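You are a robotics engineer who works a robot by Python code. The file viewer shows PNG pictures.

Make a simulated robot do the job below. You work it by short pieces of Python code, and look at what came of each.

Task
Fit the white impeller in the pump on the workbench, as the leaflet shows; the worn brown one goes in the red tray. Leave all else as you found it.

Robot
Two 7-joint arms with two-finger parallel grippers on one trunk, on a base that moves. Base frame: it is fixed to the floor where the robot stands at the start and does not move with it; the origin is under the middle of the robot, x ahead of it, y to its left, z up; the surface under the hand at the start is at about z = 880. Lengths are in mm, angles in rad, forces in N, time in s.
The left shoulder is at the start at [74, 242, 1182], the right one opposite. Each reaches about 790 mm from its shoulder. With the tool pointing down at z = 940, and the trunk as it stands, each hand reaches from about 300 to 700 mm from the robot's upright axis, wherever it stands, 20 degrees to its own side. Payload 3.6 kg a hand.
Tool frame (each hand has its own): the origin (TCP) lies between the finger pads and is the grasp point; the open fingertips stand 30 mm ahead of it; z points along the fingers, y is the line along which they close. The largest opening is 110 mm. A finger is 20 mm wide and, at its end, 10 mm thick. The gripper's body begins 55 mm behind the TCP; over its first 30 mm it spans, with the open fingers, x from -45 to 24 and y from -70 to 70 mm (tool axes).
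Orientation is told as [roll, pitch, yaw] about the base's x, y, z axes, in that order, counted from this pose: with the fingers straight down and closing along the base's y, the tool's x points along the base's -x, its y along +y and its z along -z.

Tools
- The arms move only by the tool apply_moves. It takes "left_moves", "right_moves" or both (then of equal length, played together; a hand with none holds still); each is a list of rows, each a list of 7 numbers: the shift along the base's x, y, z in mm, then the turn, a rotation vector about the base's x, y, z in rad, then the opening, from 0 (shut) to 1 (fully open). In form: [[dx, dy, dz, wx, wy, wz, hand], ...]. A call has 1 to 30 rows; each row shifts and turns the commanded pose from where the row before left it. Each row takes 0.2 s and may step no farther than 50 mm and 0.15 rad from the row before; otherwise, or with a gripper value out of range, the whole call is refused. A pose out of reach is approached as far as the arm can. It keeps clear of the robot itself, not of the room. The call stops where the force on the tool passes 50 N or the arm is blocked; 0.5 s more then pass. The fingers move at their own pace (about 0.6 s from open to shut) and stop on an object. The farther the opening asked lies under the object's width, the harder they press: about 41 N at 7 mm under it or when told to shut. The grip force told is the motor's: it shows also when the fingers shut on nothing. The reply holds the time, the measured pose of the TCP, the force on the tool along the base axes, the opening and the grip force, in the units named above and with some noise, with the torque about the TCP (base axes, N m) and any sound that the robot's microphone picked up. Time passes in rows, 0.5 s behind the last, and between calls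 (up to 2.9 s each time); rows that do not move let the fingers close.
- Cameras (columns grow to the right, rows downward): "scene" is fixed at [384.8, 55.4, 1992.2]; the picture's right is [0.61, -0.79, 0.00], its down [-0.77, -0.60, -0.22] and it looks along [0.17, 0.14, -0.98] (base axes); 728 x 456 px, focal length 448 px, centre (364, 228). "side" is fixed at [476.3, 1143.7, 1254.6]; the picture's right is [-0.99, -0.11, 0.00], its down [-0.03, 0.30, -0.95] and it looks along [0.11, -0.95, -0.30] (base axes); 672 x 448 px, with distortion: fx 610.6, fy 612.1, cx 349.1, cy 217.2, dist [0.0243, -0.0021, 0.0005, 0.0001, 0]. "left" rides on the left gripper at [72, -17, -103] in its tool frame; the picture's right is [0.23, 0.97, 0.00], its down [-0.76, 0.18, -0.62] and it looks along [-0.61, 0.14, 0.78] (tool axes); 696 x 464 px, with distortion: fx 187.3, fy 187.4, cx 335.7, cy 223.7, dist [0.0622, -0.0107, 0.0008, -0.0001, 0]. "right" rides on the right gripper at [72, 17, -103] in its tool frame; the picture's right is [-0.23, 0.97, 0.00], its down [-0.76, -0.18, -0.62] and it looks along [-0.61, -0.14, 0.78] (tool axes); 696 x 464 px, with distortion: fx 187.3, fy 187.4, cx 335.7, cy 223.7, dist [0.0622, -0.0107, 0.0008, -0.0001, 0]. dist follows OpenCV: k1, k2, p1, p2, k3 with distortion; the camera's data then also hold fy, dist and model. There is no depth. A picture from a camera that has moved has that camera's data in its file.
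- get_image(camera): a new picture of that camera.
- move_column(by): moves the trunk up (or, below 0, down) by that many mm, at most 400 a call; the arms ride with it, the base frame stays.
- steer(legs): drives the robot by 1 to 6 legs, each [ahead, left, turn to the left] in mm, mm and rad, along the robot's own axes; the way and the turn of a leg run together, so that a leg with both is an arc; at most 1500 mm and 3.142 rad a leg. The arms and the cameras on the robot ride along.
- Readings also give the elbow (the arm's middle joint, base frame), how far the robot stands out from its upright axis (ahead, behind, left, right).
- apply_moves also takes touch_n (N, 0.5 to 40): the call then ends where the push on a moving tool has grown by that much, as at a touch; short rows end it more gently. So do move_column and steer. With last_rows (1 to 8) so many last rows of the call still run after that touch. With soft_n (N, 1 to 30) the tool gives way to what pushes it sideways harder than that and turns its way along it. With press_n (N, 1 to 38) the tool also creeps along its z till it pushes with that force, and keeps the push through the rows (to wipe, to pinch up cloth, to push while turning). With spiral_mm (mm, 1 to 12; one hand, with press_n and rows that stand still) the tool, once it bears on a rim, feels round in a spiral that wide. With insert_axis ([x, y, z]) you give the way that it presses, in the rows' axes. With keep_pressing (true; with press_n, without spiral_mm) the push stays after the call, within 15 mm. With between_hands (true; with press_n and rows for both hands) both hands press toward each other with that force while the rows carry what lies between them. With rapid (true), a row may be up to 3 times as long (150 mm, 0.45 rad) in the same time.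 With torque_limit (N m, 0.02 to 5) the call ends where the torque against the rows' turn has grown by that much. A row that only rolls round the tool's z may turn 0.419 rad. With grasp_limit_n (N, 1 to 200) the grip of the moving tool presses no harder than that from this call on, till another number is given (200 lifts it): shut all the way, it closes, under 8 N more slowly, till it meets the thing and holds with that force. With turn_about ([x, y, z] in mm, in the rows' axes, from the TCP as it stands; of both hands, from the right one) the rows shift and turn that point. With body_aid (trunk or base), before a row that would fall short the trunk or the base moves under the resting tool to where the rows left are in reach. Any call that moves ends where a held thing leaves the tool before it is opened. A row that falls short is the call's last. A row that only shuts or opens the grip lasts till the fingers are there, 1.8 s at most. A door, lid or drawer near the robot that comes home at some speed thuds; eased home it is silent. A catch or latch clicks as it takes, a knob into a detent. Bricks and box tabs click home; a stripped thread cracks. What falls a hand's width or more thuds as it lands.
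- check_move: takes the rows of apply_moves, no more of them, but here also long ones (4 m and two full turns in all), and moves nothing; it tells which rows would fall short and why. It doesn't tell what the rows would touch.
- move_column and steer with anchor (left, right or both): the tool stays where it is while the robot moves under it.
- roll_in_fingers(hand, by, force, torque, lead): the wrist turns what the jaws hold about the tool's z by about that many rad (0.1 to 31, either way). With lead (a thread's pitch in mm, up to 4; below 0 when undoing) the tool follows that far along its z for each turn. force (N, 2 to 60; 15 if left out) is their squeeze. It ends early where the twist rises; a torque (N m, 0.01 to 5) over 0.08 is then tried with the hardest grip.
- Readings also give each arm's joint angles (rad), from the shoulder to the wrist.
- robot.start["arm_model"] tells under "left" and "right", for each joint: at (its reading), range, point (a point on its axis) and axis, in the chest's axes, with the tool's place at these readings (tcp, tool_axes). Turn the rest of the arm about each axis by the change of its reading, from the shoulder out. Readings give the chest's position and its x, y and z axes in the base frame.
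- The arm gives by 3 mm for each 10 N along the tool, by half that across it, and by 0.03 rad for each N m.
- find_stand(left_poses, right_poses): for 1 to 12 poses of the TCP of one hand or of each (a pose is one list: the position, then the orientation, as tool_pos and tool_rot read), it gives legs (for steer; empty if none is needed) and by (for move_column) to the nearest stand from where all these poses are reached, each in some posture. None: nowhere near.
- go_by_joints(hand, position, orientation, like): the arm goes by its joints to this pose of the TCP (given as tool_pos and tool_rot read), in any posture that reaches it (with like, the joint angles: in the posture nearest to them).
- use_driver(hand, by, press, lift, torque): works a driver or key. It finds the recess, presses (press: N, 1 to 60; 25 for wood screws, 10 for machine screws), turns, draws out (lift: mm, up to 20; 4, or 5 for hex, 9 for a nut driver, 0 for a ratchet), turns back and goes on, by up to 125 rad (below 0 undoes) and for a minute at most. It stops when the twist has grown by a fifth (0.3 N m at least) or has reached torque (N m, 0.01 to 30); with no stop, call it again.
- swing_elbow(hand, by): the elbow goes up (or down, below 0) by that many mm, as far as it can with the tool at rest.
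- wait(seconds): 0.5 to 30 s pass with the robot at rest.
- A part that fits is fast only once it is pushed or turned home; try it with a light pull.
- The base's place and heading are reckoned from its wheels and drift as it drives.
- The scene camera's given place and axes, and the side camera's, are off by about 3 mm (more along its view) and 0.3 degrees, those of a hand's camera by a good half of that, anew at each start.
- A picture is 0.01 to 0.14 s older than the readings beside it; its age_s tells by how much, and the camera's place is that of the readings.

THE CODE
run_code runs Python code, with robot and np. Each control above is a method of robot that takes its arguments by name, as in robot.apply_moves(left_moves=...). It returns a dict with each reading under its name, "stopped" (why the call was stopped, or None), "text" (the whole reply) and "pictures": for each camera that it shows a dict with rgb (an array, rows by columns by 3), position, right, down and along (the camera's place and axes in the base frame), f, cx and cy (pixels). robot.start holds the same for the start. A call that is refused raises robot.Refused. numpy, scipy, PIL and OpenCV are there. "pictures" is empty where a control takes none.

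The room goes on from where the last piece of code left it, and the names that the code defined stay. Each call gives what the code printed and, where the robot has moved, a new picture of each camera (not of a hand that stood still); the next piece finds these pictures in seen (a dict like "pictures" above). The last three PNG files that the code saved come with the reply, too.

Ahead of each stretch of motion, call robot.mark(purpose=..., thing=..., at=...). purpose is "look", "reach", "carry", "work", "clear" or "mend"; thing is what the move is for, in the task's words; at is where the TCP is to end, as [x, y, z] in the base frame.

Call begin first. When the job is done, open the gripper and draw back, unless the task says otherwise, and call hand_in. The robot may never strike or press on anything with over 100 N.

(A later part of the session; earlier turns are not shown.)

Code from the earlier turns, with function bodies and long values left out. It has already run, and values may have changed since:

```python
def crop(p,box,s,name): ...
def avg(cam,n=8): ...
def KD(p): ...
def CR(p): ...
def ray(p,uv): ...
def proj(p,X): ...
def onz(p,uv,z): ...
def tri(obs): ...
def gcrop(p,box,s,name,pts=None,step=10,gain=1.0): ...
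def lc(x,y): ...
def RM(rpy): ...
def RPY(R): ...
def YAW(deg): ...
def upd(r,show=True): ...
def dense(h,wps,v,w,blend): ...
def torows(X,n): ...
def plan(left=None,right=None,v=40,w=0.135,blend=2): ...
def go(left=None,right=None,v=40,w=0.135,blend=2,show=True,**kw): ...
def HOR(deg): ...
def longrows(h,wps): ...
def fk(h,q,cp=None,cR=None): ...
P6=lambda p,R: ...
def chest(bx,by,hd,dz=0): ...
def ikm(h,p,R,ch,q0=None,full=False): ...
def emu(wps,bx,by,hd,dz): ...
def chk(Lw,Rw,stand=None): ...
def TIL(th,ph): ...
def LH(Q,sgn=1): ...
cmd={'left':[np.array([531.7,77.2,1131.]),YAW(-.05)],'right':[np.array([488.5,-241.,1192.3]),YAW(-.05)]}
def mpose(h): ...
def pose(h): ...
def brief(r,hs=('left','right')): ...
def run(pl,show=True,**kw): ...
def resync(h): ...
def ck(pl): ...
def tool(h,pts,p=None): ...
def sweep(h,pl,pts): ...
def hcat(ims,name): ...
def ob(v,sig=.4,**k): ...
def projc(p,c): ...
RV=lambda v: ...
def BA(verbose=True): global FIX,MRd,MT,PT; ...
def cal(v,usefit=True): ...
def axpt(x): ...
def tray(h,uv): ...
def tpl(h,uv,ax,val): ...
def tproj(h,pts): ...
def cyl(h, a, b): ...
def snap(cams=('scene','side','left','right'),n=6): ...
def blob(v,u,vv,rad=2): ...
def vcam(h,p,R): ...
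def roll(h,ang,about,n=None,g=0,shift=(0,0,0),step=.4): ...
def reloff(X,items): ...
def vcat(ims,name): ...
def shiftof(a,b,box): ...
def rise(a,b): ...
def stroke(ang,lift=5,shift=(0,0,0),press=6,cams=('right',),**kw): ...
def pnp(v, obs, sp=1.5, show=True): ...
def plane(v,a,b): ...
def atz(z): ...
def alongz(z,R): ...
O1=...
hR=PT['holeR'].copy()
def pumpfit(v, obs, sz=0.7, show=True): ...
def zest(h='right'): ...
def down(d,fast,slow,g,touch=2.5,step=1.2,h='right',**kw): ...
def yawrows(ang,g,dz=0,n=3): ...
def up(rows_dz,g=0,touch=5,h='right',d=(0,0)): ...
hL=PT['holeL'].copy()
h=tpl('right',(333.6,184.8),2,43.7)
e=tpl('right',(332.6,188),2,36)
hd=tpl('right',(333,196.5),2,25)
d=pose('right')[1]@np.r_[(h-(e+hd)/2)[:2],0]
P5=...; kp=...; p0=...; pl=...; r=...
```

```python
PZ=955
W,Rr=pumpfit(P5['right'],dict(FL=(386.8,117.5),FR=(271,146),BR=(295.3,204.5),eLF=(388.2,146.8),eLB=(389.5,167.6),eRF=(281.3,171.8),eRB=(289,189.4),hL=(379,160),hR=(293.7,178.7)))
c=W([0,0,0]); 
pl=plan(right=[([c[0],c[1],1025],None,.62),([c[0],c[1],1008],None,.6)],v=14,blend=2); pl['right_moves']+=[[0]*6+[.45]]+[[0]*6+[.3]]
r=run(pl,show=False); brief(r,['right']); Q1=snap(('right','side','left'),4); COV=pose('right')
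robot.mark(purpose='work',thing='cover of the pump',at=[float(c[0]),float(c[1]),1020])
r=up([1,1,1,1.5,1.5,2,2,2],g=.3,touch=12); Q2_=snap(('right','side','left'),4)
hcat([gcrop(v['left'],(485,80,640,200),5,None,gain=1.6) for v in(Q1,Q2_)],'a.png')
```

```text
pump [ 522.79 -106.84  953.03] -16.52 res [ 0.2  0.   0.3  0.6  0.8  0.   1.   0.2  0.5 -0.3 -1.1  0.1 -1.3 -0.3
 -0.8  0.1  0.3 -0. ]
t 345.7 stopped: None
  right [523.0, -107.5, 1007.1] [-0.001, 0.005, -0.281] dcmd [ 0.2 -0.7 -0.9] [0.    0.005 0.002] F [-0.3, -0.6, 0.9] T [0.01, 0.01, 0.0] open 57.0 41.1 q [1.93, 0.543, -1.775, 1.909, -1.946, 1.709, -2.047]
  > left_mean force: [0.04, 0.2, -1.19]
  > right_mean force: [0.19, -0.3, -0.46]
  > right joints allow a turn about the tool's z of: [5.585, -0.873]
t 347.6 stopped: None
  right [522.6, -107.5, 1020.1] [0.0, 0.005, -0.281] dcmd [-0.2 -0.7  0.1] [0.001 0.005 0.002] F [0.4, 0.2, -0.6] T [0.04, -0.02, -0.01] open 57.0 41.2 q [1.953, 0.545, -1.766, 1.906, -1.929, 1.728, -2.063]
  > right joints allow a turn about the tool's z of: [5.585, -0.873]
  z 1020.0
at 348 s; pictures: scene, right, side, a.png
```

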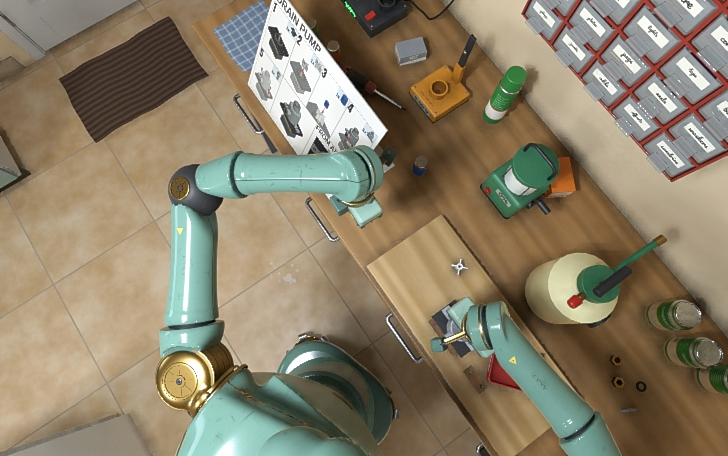

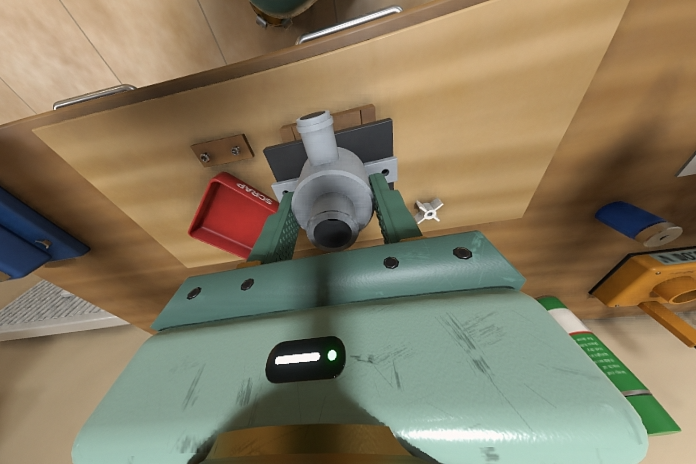

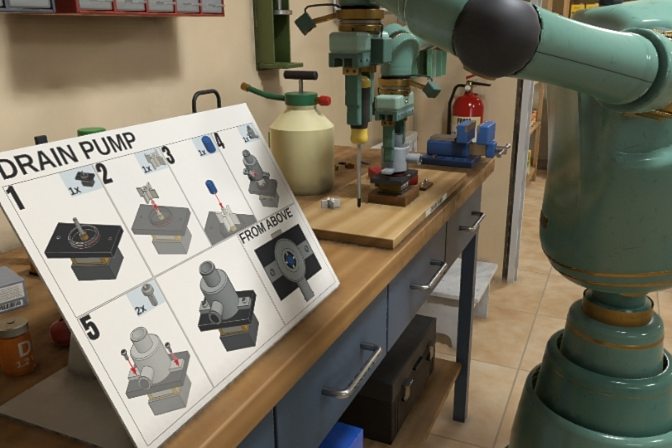

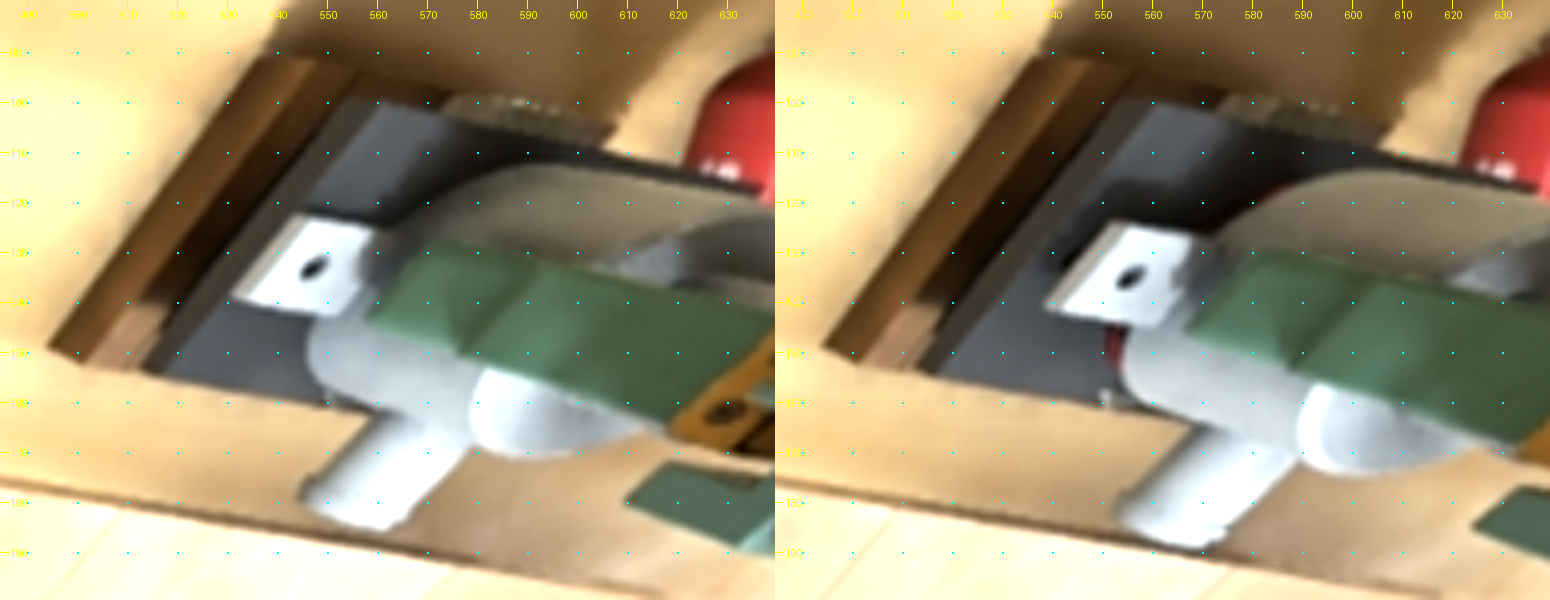

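```python
p0=pose('right')[0]; CPK=np.array([552,32,0.])
robot.mark(purpose='carry',thing='cover of the pump',at=[552,32,953])
r=up([5]*9,g=.3,touch=4)
if not r['stopped']:
    pl=plan(right=[([*p0[:2],1078],None,.3),(CPK+[-5,-25,1072],None,.3),(CPK+[0,0,1030],None,.3),(CPK+[0,0,962],None,.3)],v=32,blend=2)
    print(sweep('right',pl,[[0,0,54]]))
    if ck(pl):
        r=run(pl,show=False); r=down((0,0),4,10,.3,step=1.5,touch=3)
        Q3_=snap()
        hcat([gcrop(Q3_['right'],(0,110,200,300),5,None,gain=1.5),gcrop(Q3_['scene'],(420,290,495,365),10,None,gain=1.3)],'a.png')
```

```text
t 349.8 stopped: None
  right [522.1, -106.6, 1064.4] [-0.001, 0.005, -0.281] dcmd [-0.7  0.2 -0.6] [0.    0.005 0.002] F [0.1, 0.3, -1.2] T [0.03, -0.02, 0.01] open 57.0 40.9 q [2.044, 0.539, -1.73, 1.883, -1.864, 1.806, -2.117]
  > right joints allow a turn about the tool's z of: [5.585, -0.873]
  z 1065.0
[[ 523 -104 1016]
 [ 527  -89 1021]
 [ 533  -60 1022]
 [ 539  -30 1020]
 [ 545   -2 1014]
 [ 549   19  997]
 [ 551   29  969]
 [ 552   32  939]
 [ 552   32  916]
 [ 552   32  908]]
10 every row is in reach
t 354.3 stopped: stopped in row 7 (right hand): the force on the tool changed by as much as was asked; the commanded pose now lies on the row's line, as far along as the tool got
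  right [551.9, 30.7, 953.3] [-0.001, 0.005, -0.281] dcmd [-0.1 -1.3  0. ] [0.    0.005 0.002] F [-0.2, 0.3, 0.3] T [-0.01, -0.03, 0.01] open 57.0 40.4 q [1.799, 0.082, -1.805, 1.464, -1.941, 1.618, -1.984]
  > right joints allow a turn about the tool's z of: [5.411, -1.047]
  > stopped in row 7 (right hand): the force on the tool changed by as much as was asked; the commanded pose now lies on the row's line, as far along as the tool got
  z 953.3
at 354 s; pictures: scene, right, side, a.png
```

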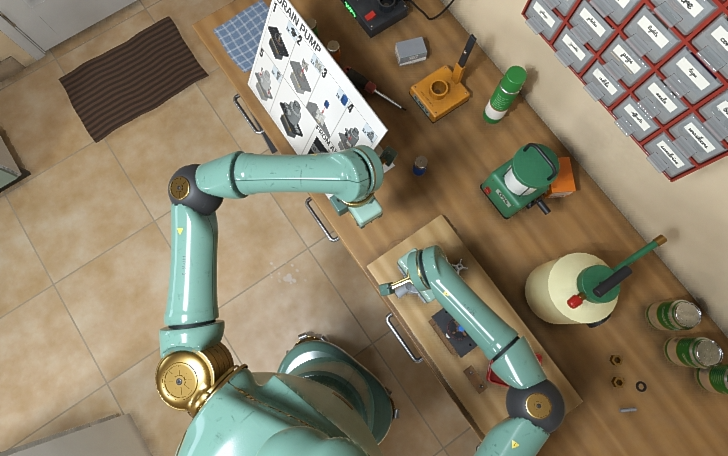

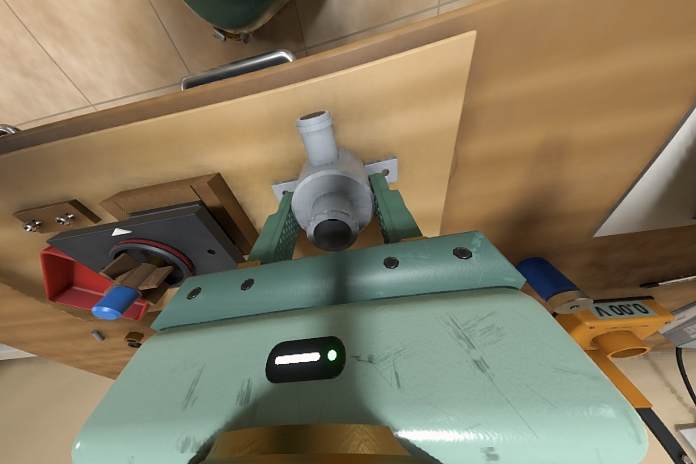

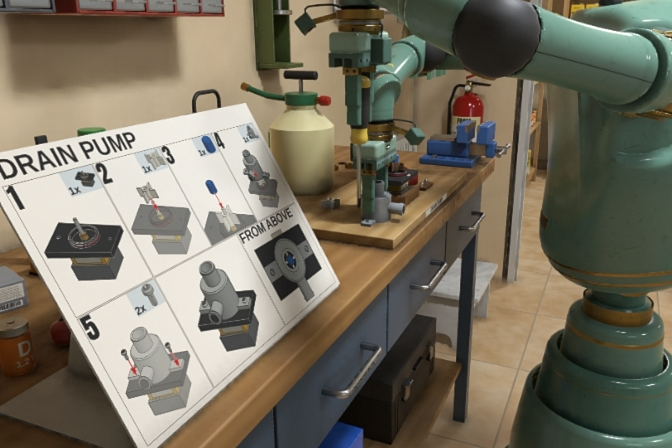

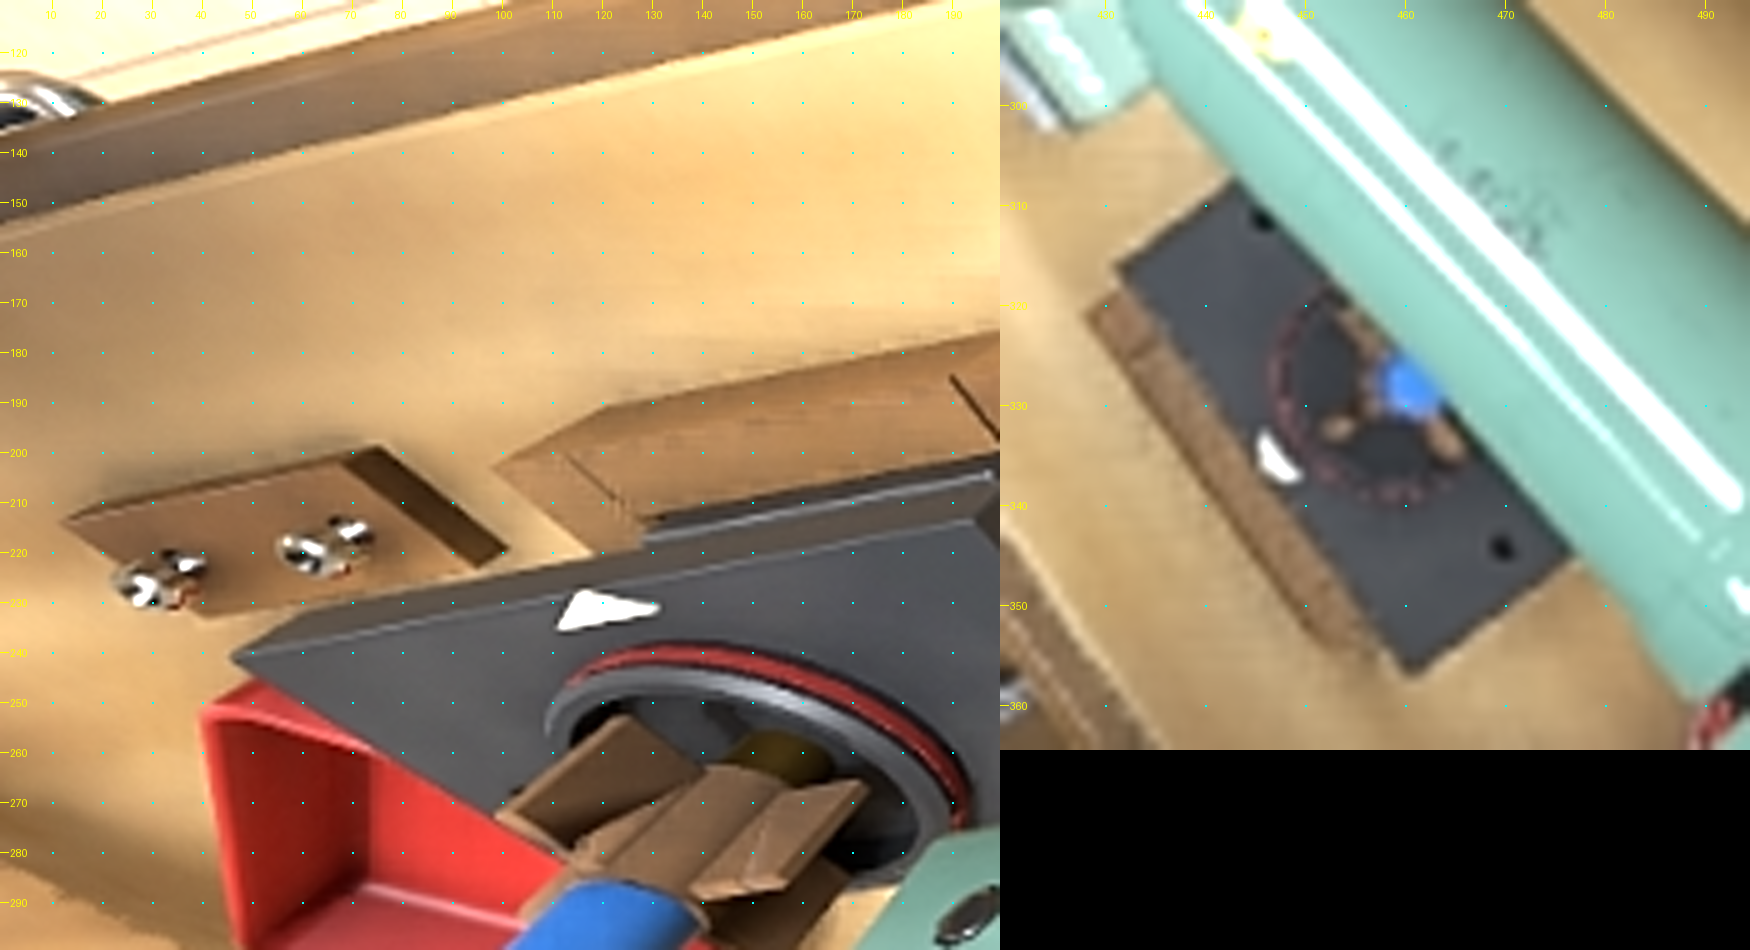

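```python
v=cal(Q3_['right']); axz=[[521.2,-107.1,z] for z in range(955,1006,5)]
gcrop(v,(80,195,230,330),9,'a.png',gain=1.5,pts=axz+kp)
gcrop(cal(Q3_['left']),(485,80,640,200),7,'b.png',gain=1.6,pts=axz)
v=cal(O1['right']); c=onz(v,(437.7,55),917.5)
for uv in[(461,22.8),(420.3,35),(417,83.5),(452.6,73.3),(448.6,50),(427.4,60),(441.6,53),(432.3,57)]:
    p=onz(v,uv,917.5)-c; print(p.round(1),np.linalg.norm(p).round(1),np.degrees(np.arctan2(p[1],p[0])).round(1))
```

```text
[16.9  8.5  0. ] 18.9 26.6
[-8.6 17.6  0. ] 19.5 116.0
[-17.6  -8.8   0. ] 19.7 -153.6
[  7.8 -17.3   0. ] 19.0 -65.6
[ 7.4 -1.5  0. ] 7.5 -11.3
[-7.2  1.3  0. ] 7.3 170.0
[ 2.7 -0.4  0. ] 2.7 -8.7
[-3.7  1.   0. ] 3.8 164.5
at 354 s; pictures: a.png, b.png
```

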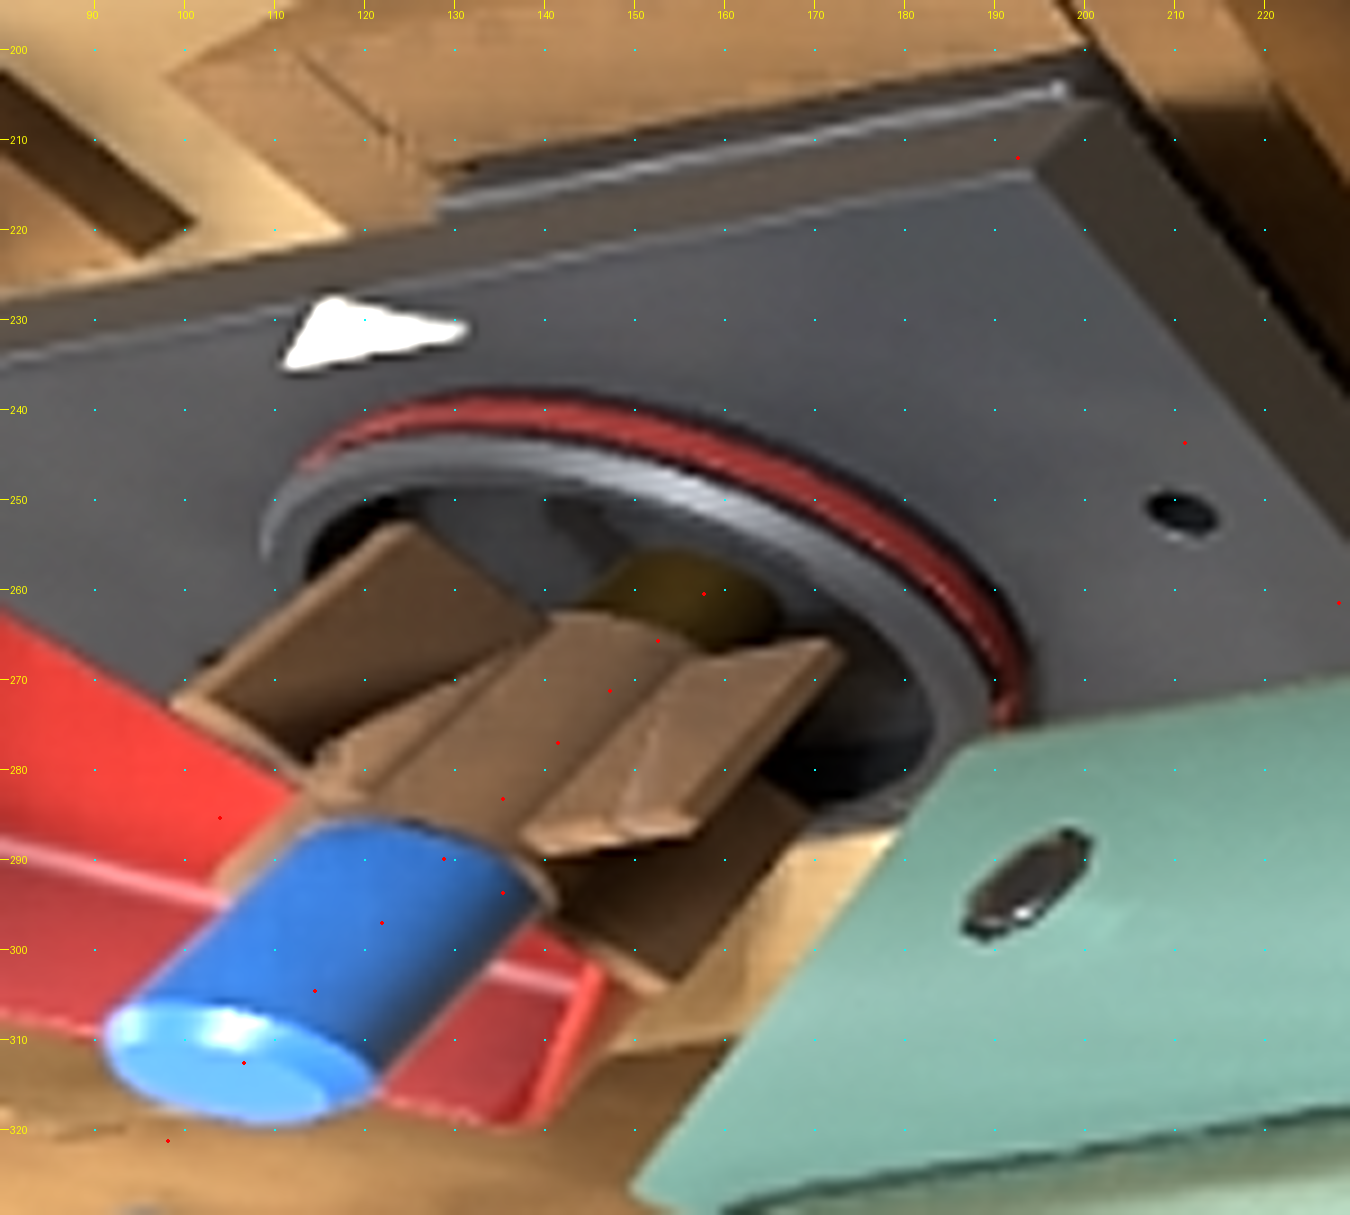

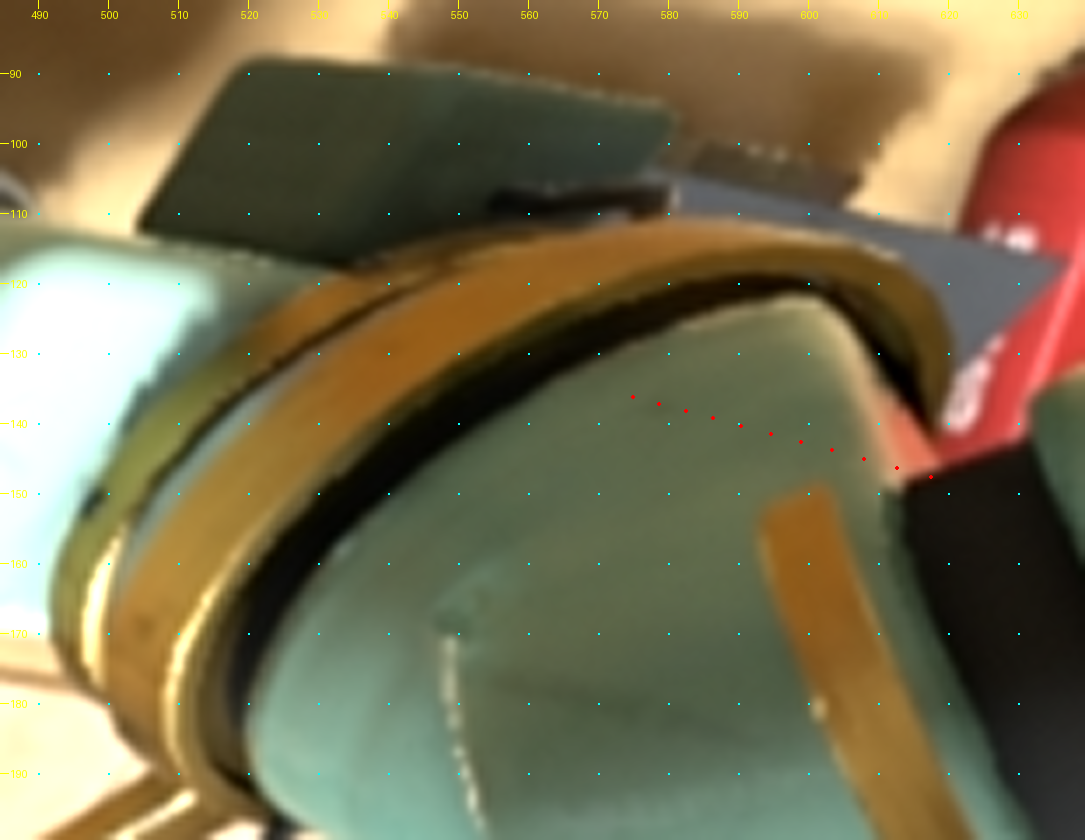

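```python
COVP=pose('right'); p0=COVP[0]
robot.mark(purpose='clear',thing='cover of the pump',at=list(map(float,p0+[0,0,60])))
r=run({'right_moves':[[0,0,0,0,0,0,.62],[0,0,0,0,0,0,.62]]},show=False)
pl=plan(right=[([*p0[:2],1025],None,.62),([538,-35,1055],None,.35),([522.5,-107,1052],None,.24),([522.5,-107,1034],None,.22)],v=32,blend=2)
print(sweep('right',pl,[[0,0,30]]))
if ck(pl):
    robot.mark(purpose='reach',thing='blue cap',at=[522.5,-107,1014.5])
    r=run(pl,show=False); brief(r,['right']); R1=snap()
    gcrop(cal(R1['right']),(265,110,400,225),10,'a.png',gain=1.4,pts=axz+kp,step=5)
    gcrop(cal(R1['left']),(485,80,640,200),7,'b.png',gain=1.6,pts=axz)
```

```text
[[ 552   32  931]
 [ 552   32  953]
 [ 551   29  981]
 [ 548   14 1001]
 [ 543  -11 1014]
 [ 537  -39 1022]
 [ 531  -68 1024]
 [ 525  -94 1019]
 [ 523 -106 1010]
 [ 522 -107 1004]]
10 every row is in reach
t 357.3 stopped: None
  right [522.5, -107.1, 1031.3] [0.002, 0.002, -0.278] dcmd [ 0.  -0.1 -2.7] [0.002 0.001 0.005] F [0.2, -0.1, 0.3] T [0.01, -0.02, -0.02] open 24.8 0.1 q [2.009, 0.538, -1.792, 1.906, -1.88, 1.709, -2.059]
  > right joints allow a turn about the tool's z of: [5.585, -0.873]
at 357 s; pictures: scene, right, side, a.png, b.png
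```

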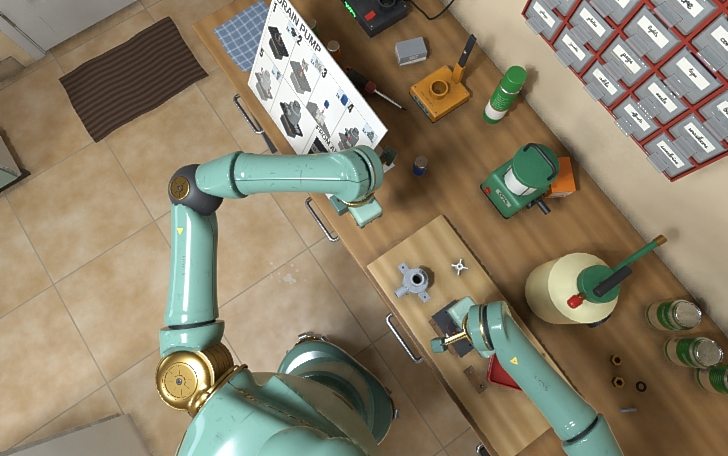

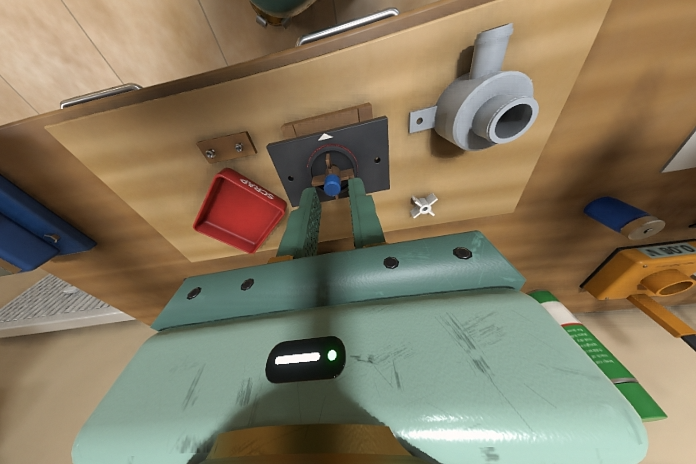

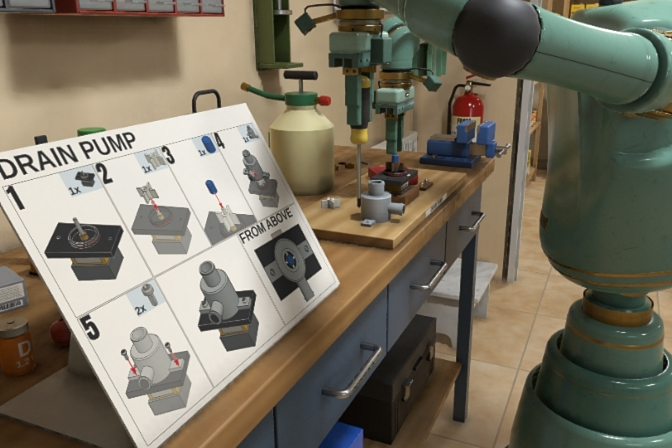

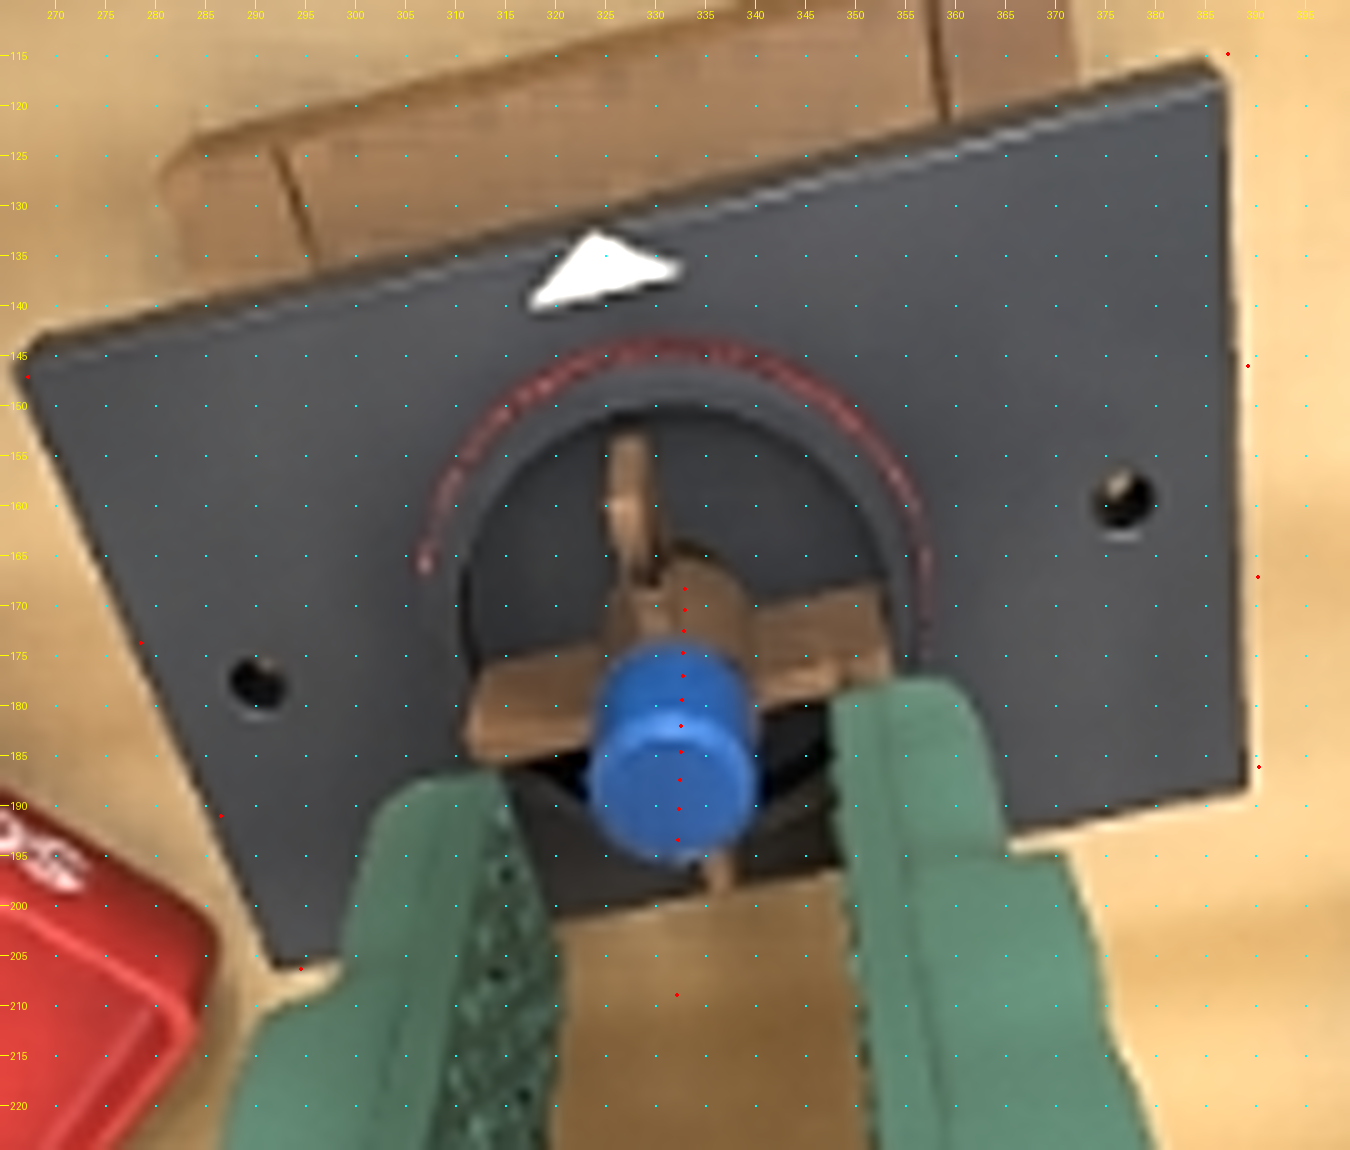

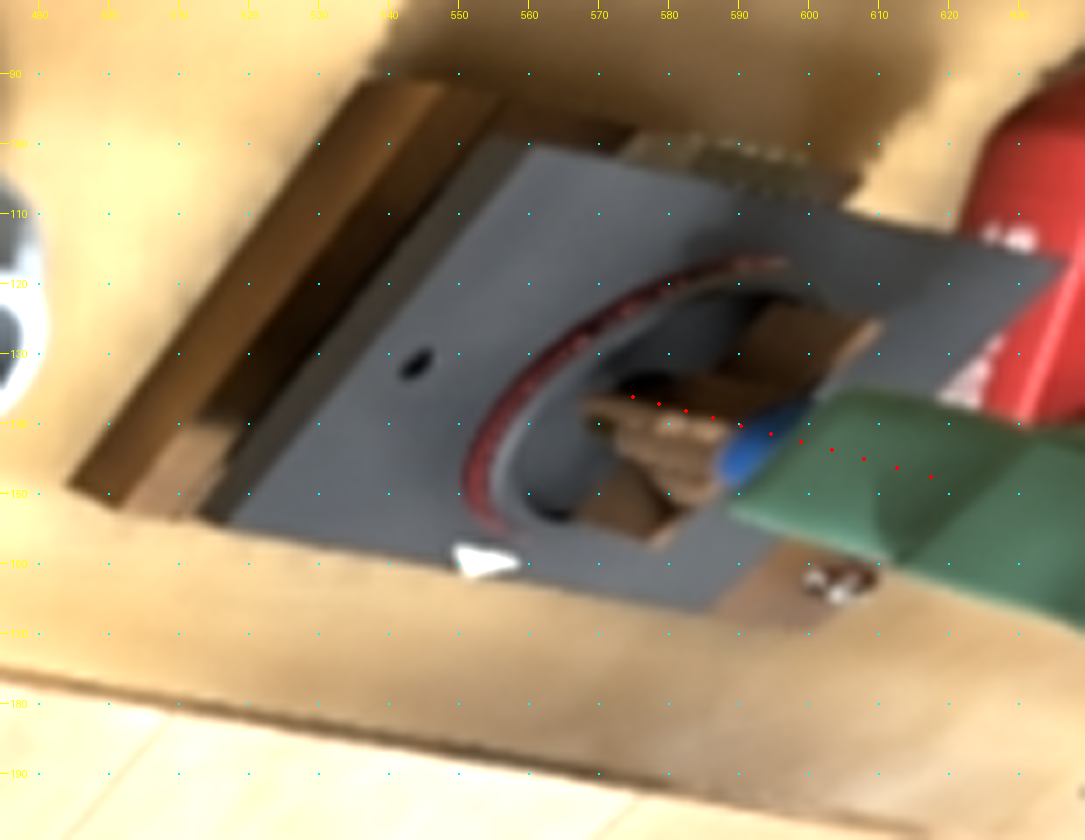

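```python
W,Rr=pumpfit(R1['right'],dict(FL=(387.1,117.7),FR=(265.4,146.6),BR=(291.5,206.7),BL=(389.6,188.5),tL=(376.7,159.5),tR=(290.2,178)),sz=3)
c=W([0,0,0]); print(tpl('right',(331.6,188.3),2,37))
cmd['right'][0][2]-=1.2
pl=plan(right=[([c[0],c[1],1024],None,.2),([c[0],c[1],1015],None,.19)],v=9,blend=2); pl['right_moves']+=[[0]*7]*2
r=run(pl,show=False); brief(r,['right']); R2=snap(('right','side','left'),4); CAP=pose('right')
robot.mark(purpose='work',thing='blue cap',at=[float(c[0]),float(c[1]),1035])
r=up([1,1,1,1,1,1.5,1.5],g=0,touch=20); R3=snap(('right','side','left'),4)
hcat([gcrop(v['left'],(485,80,640,200),5,None,gain=1.6) for v in(R2,R3)],'a.png')
hcat([gcrop(v['right'],(300,150,370,220),10,None,gain=1.6) for v in(R2,R3)],'b.png')
```

```text
pump [ 521.35 -108.07  956.16] -17.15 res [ 0.  -0.3 -0.1 -0.2  0.4  0.1 -0.3 -0.  -0.1  0.4  0.1  0. ]
[ 1.7 -1.1 37. ]
t 359.1 stopped: None
  right [521.7, -107.5, 1014.0] [0.0, 0.004, -0.281] dcmd [ 0.3  0.6 -1. ] [0.001 0.004 0.002] F [0.6, 1.0, 0.4] T [0.02, -0.03, -0.01] open 12.8 40.7 q [1.977, 0.541, -1.808, 1.916, -1.902, 1.679, -2.037]
  > left_mean force: [-0.06, -0.21, -0.99]
  > right_mean force: [0.54, 1.42, -0.25]
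  > right joints allow a turn about the tool's z of: [5.585, -0.873]
t 360.9 stopped: None
  right [521.6, -107.2, 1022.3] [0.0, 0.004, -0.281] dcmd [ 0.2  0.9 -0.7] [0.001 0.004 0.002] F [0.4, -0.1, -0.6] T [-0.01, 0.02, 0.0] open 12.8 41.1 q [1.991, 0.539, -1.801, 1.915, -1.892, 1.693, -2.044]
  > right joints allow a turn about the tool's z of: [5.585, -0.873]
  > heard: pop
  z 1023.0
at 361 s; pictures: scene, right, side, a.png, b.png
```

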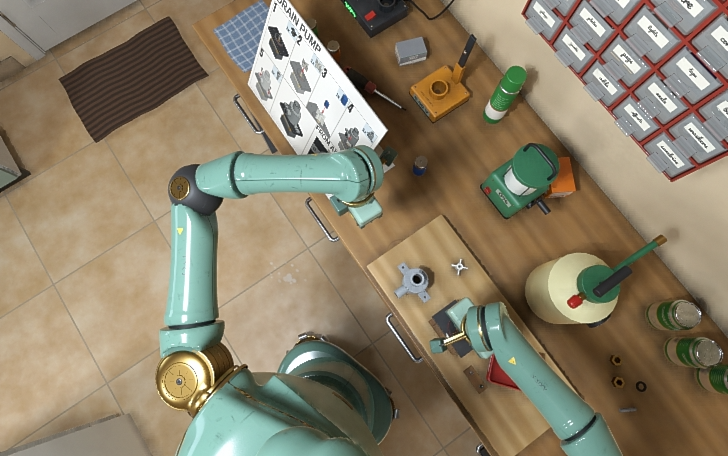

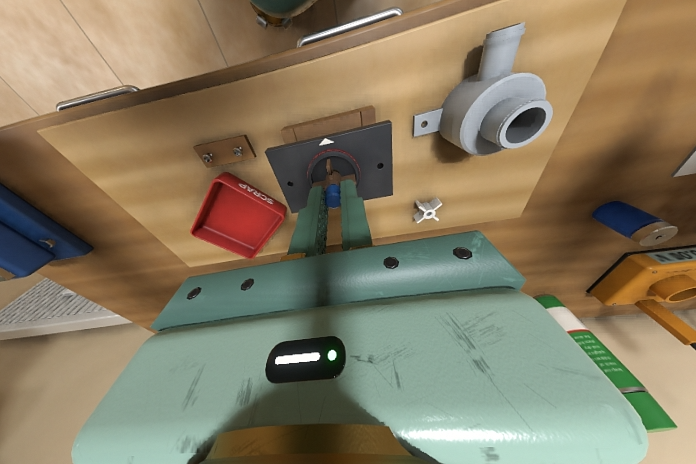

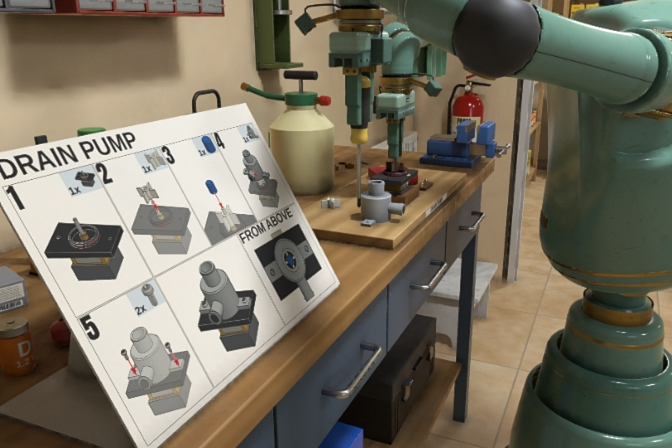

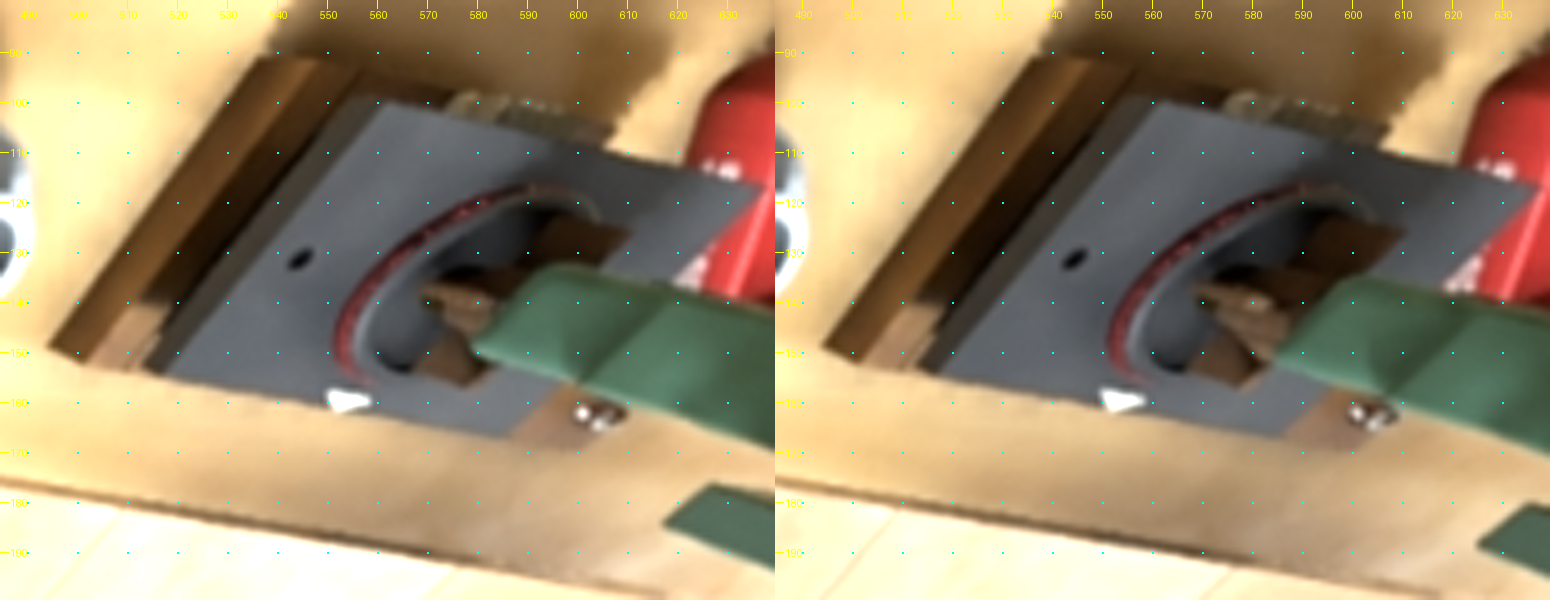

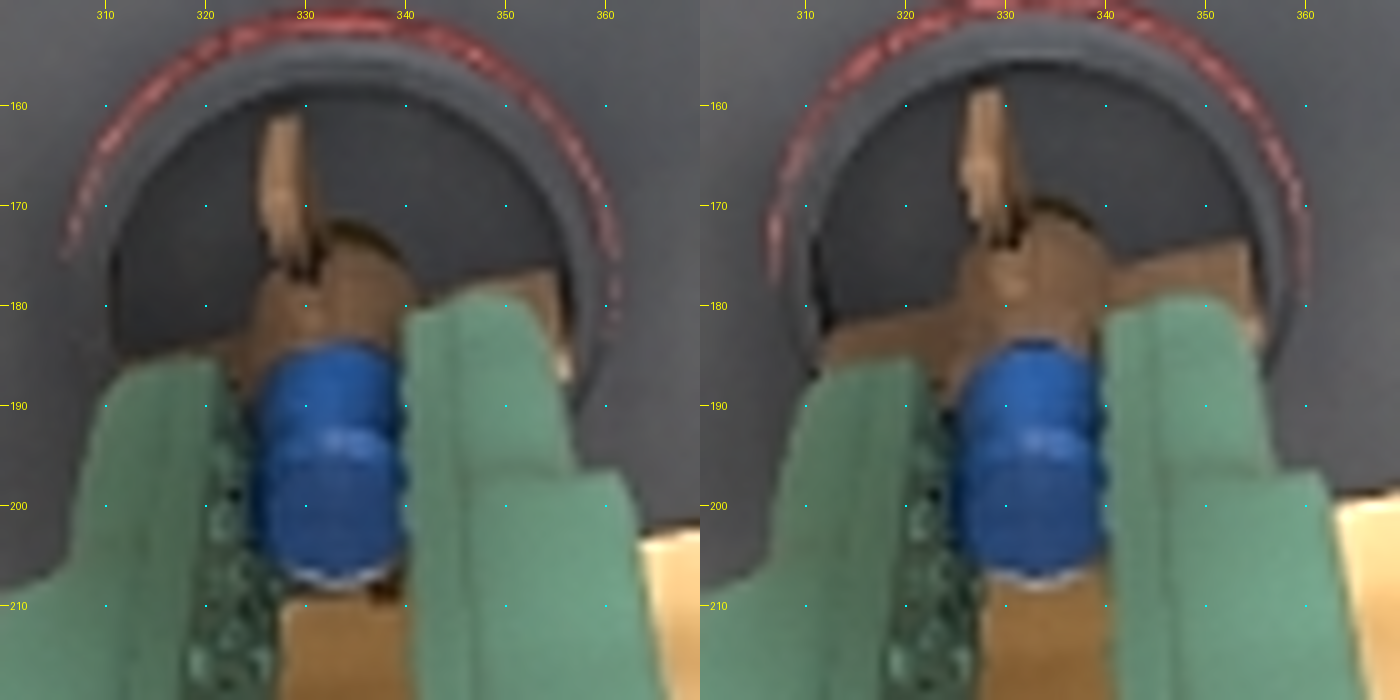

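```python
p0=pose('right')[0]; KPK=np.array([600,-120,0.])
robot.mark(purpose='carry',thing='blue cap',at=[600,-120,932])
pl=plan(right=[([*p0[:2],1048],None,0),(KPK+[-8,1,1040],None,0),(KPK+[0,0,1000],None,0),(KPK+[0,0,941],None,0)],v=24,blend=2)
print(sweep('right',pl,[[0,0,33]]))
if ck(pl):
    r=run(pl,show=False); r=down((0,0),4,10,0,step=1.3,touch=2.5)
    S1=snap()
    gcrop(cal(S1['right']),(260,0,520,230),5,'a.png',gain=1.4,pts=axz)
    hcat([gcrop(v['side'],(375,140,425,190),14,None,gain=1.6) for v in(R1,S1)],'b.png')
```

```text
[[ 521 -108  995]
 [ 525 -109 1007]
 [ 540 -111 1013]
 [ 561 -114 1010]
 [ 581 -117 1006]
 [ 594 -119  993]
 [ 598 -120  973]
 [ 600 -120  951]
 [ 600 -120  929]
 [ 600 -120  913]
 [ 600 -120  908]]
11 every row is in reach
t 365.2 stopped: stopped in row 6 (right hand): the force on the tool changed by as much as was asked; the commanded pose now lies on the row's line, as far along as the tool got
  right [599.7, -119.2, 931.9] [0.0, 0.004, -0.281] dcmd [-0.3  0.8 -0.5] [0.001 0.004 0.002] F [0.1, -0.4, 0.4] T [-0.02, -0.01, 0.0] open 12.8 40.7 q [1.808, 0.449, -1.888, 1.562, -1.936, 1.539, -2.225]
  > right joints allow a turn about the tool's z of: [5.585, -0.698]
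  > stopped in row 6 (right hand): the force on the tool changed by as much as was asked; the commanded pose now lies on the row's line, as far along as the tool got
  z 932.4
at 365 s; pictures: scene, right, side, a.png, b.png
```

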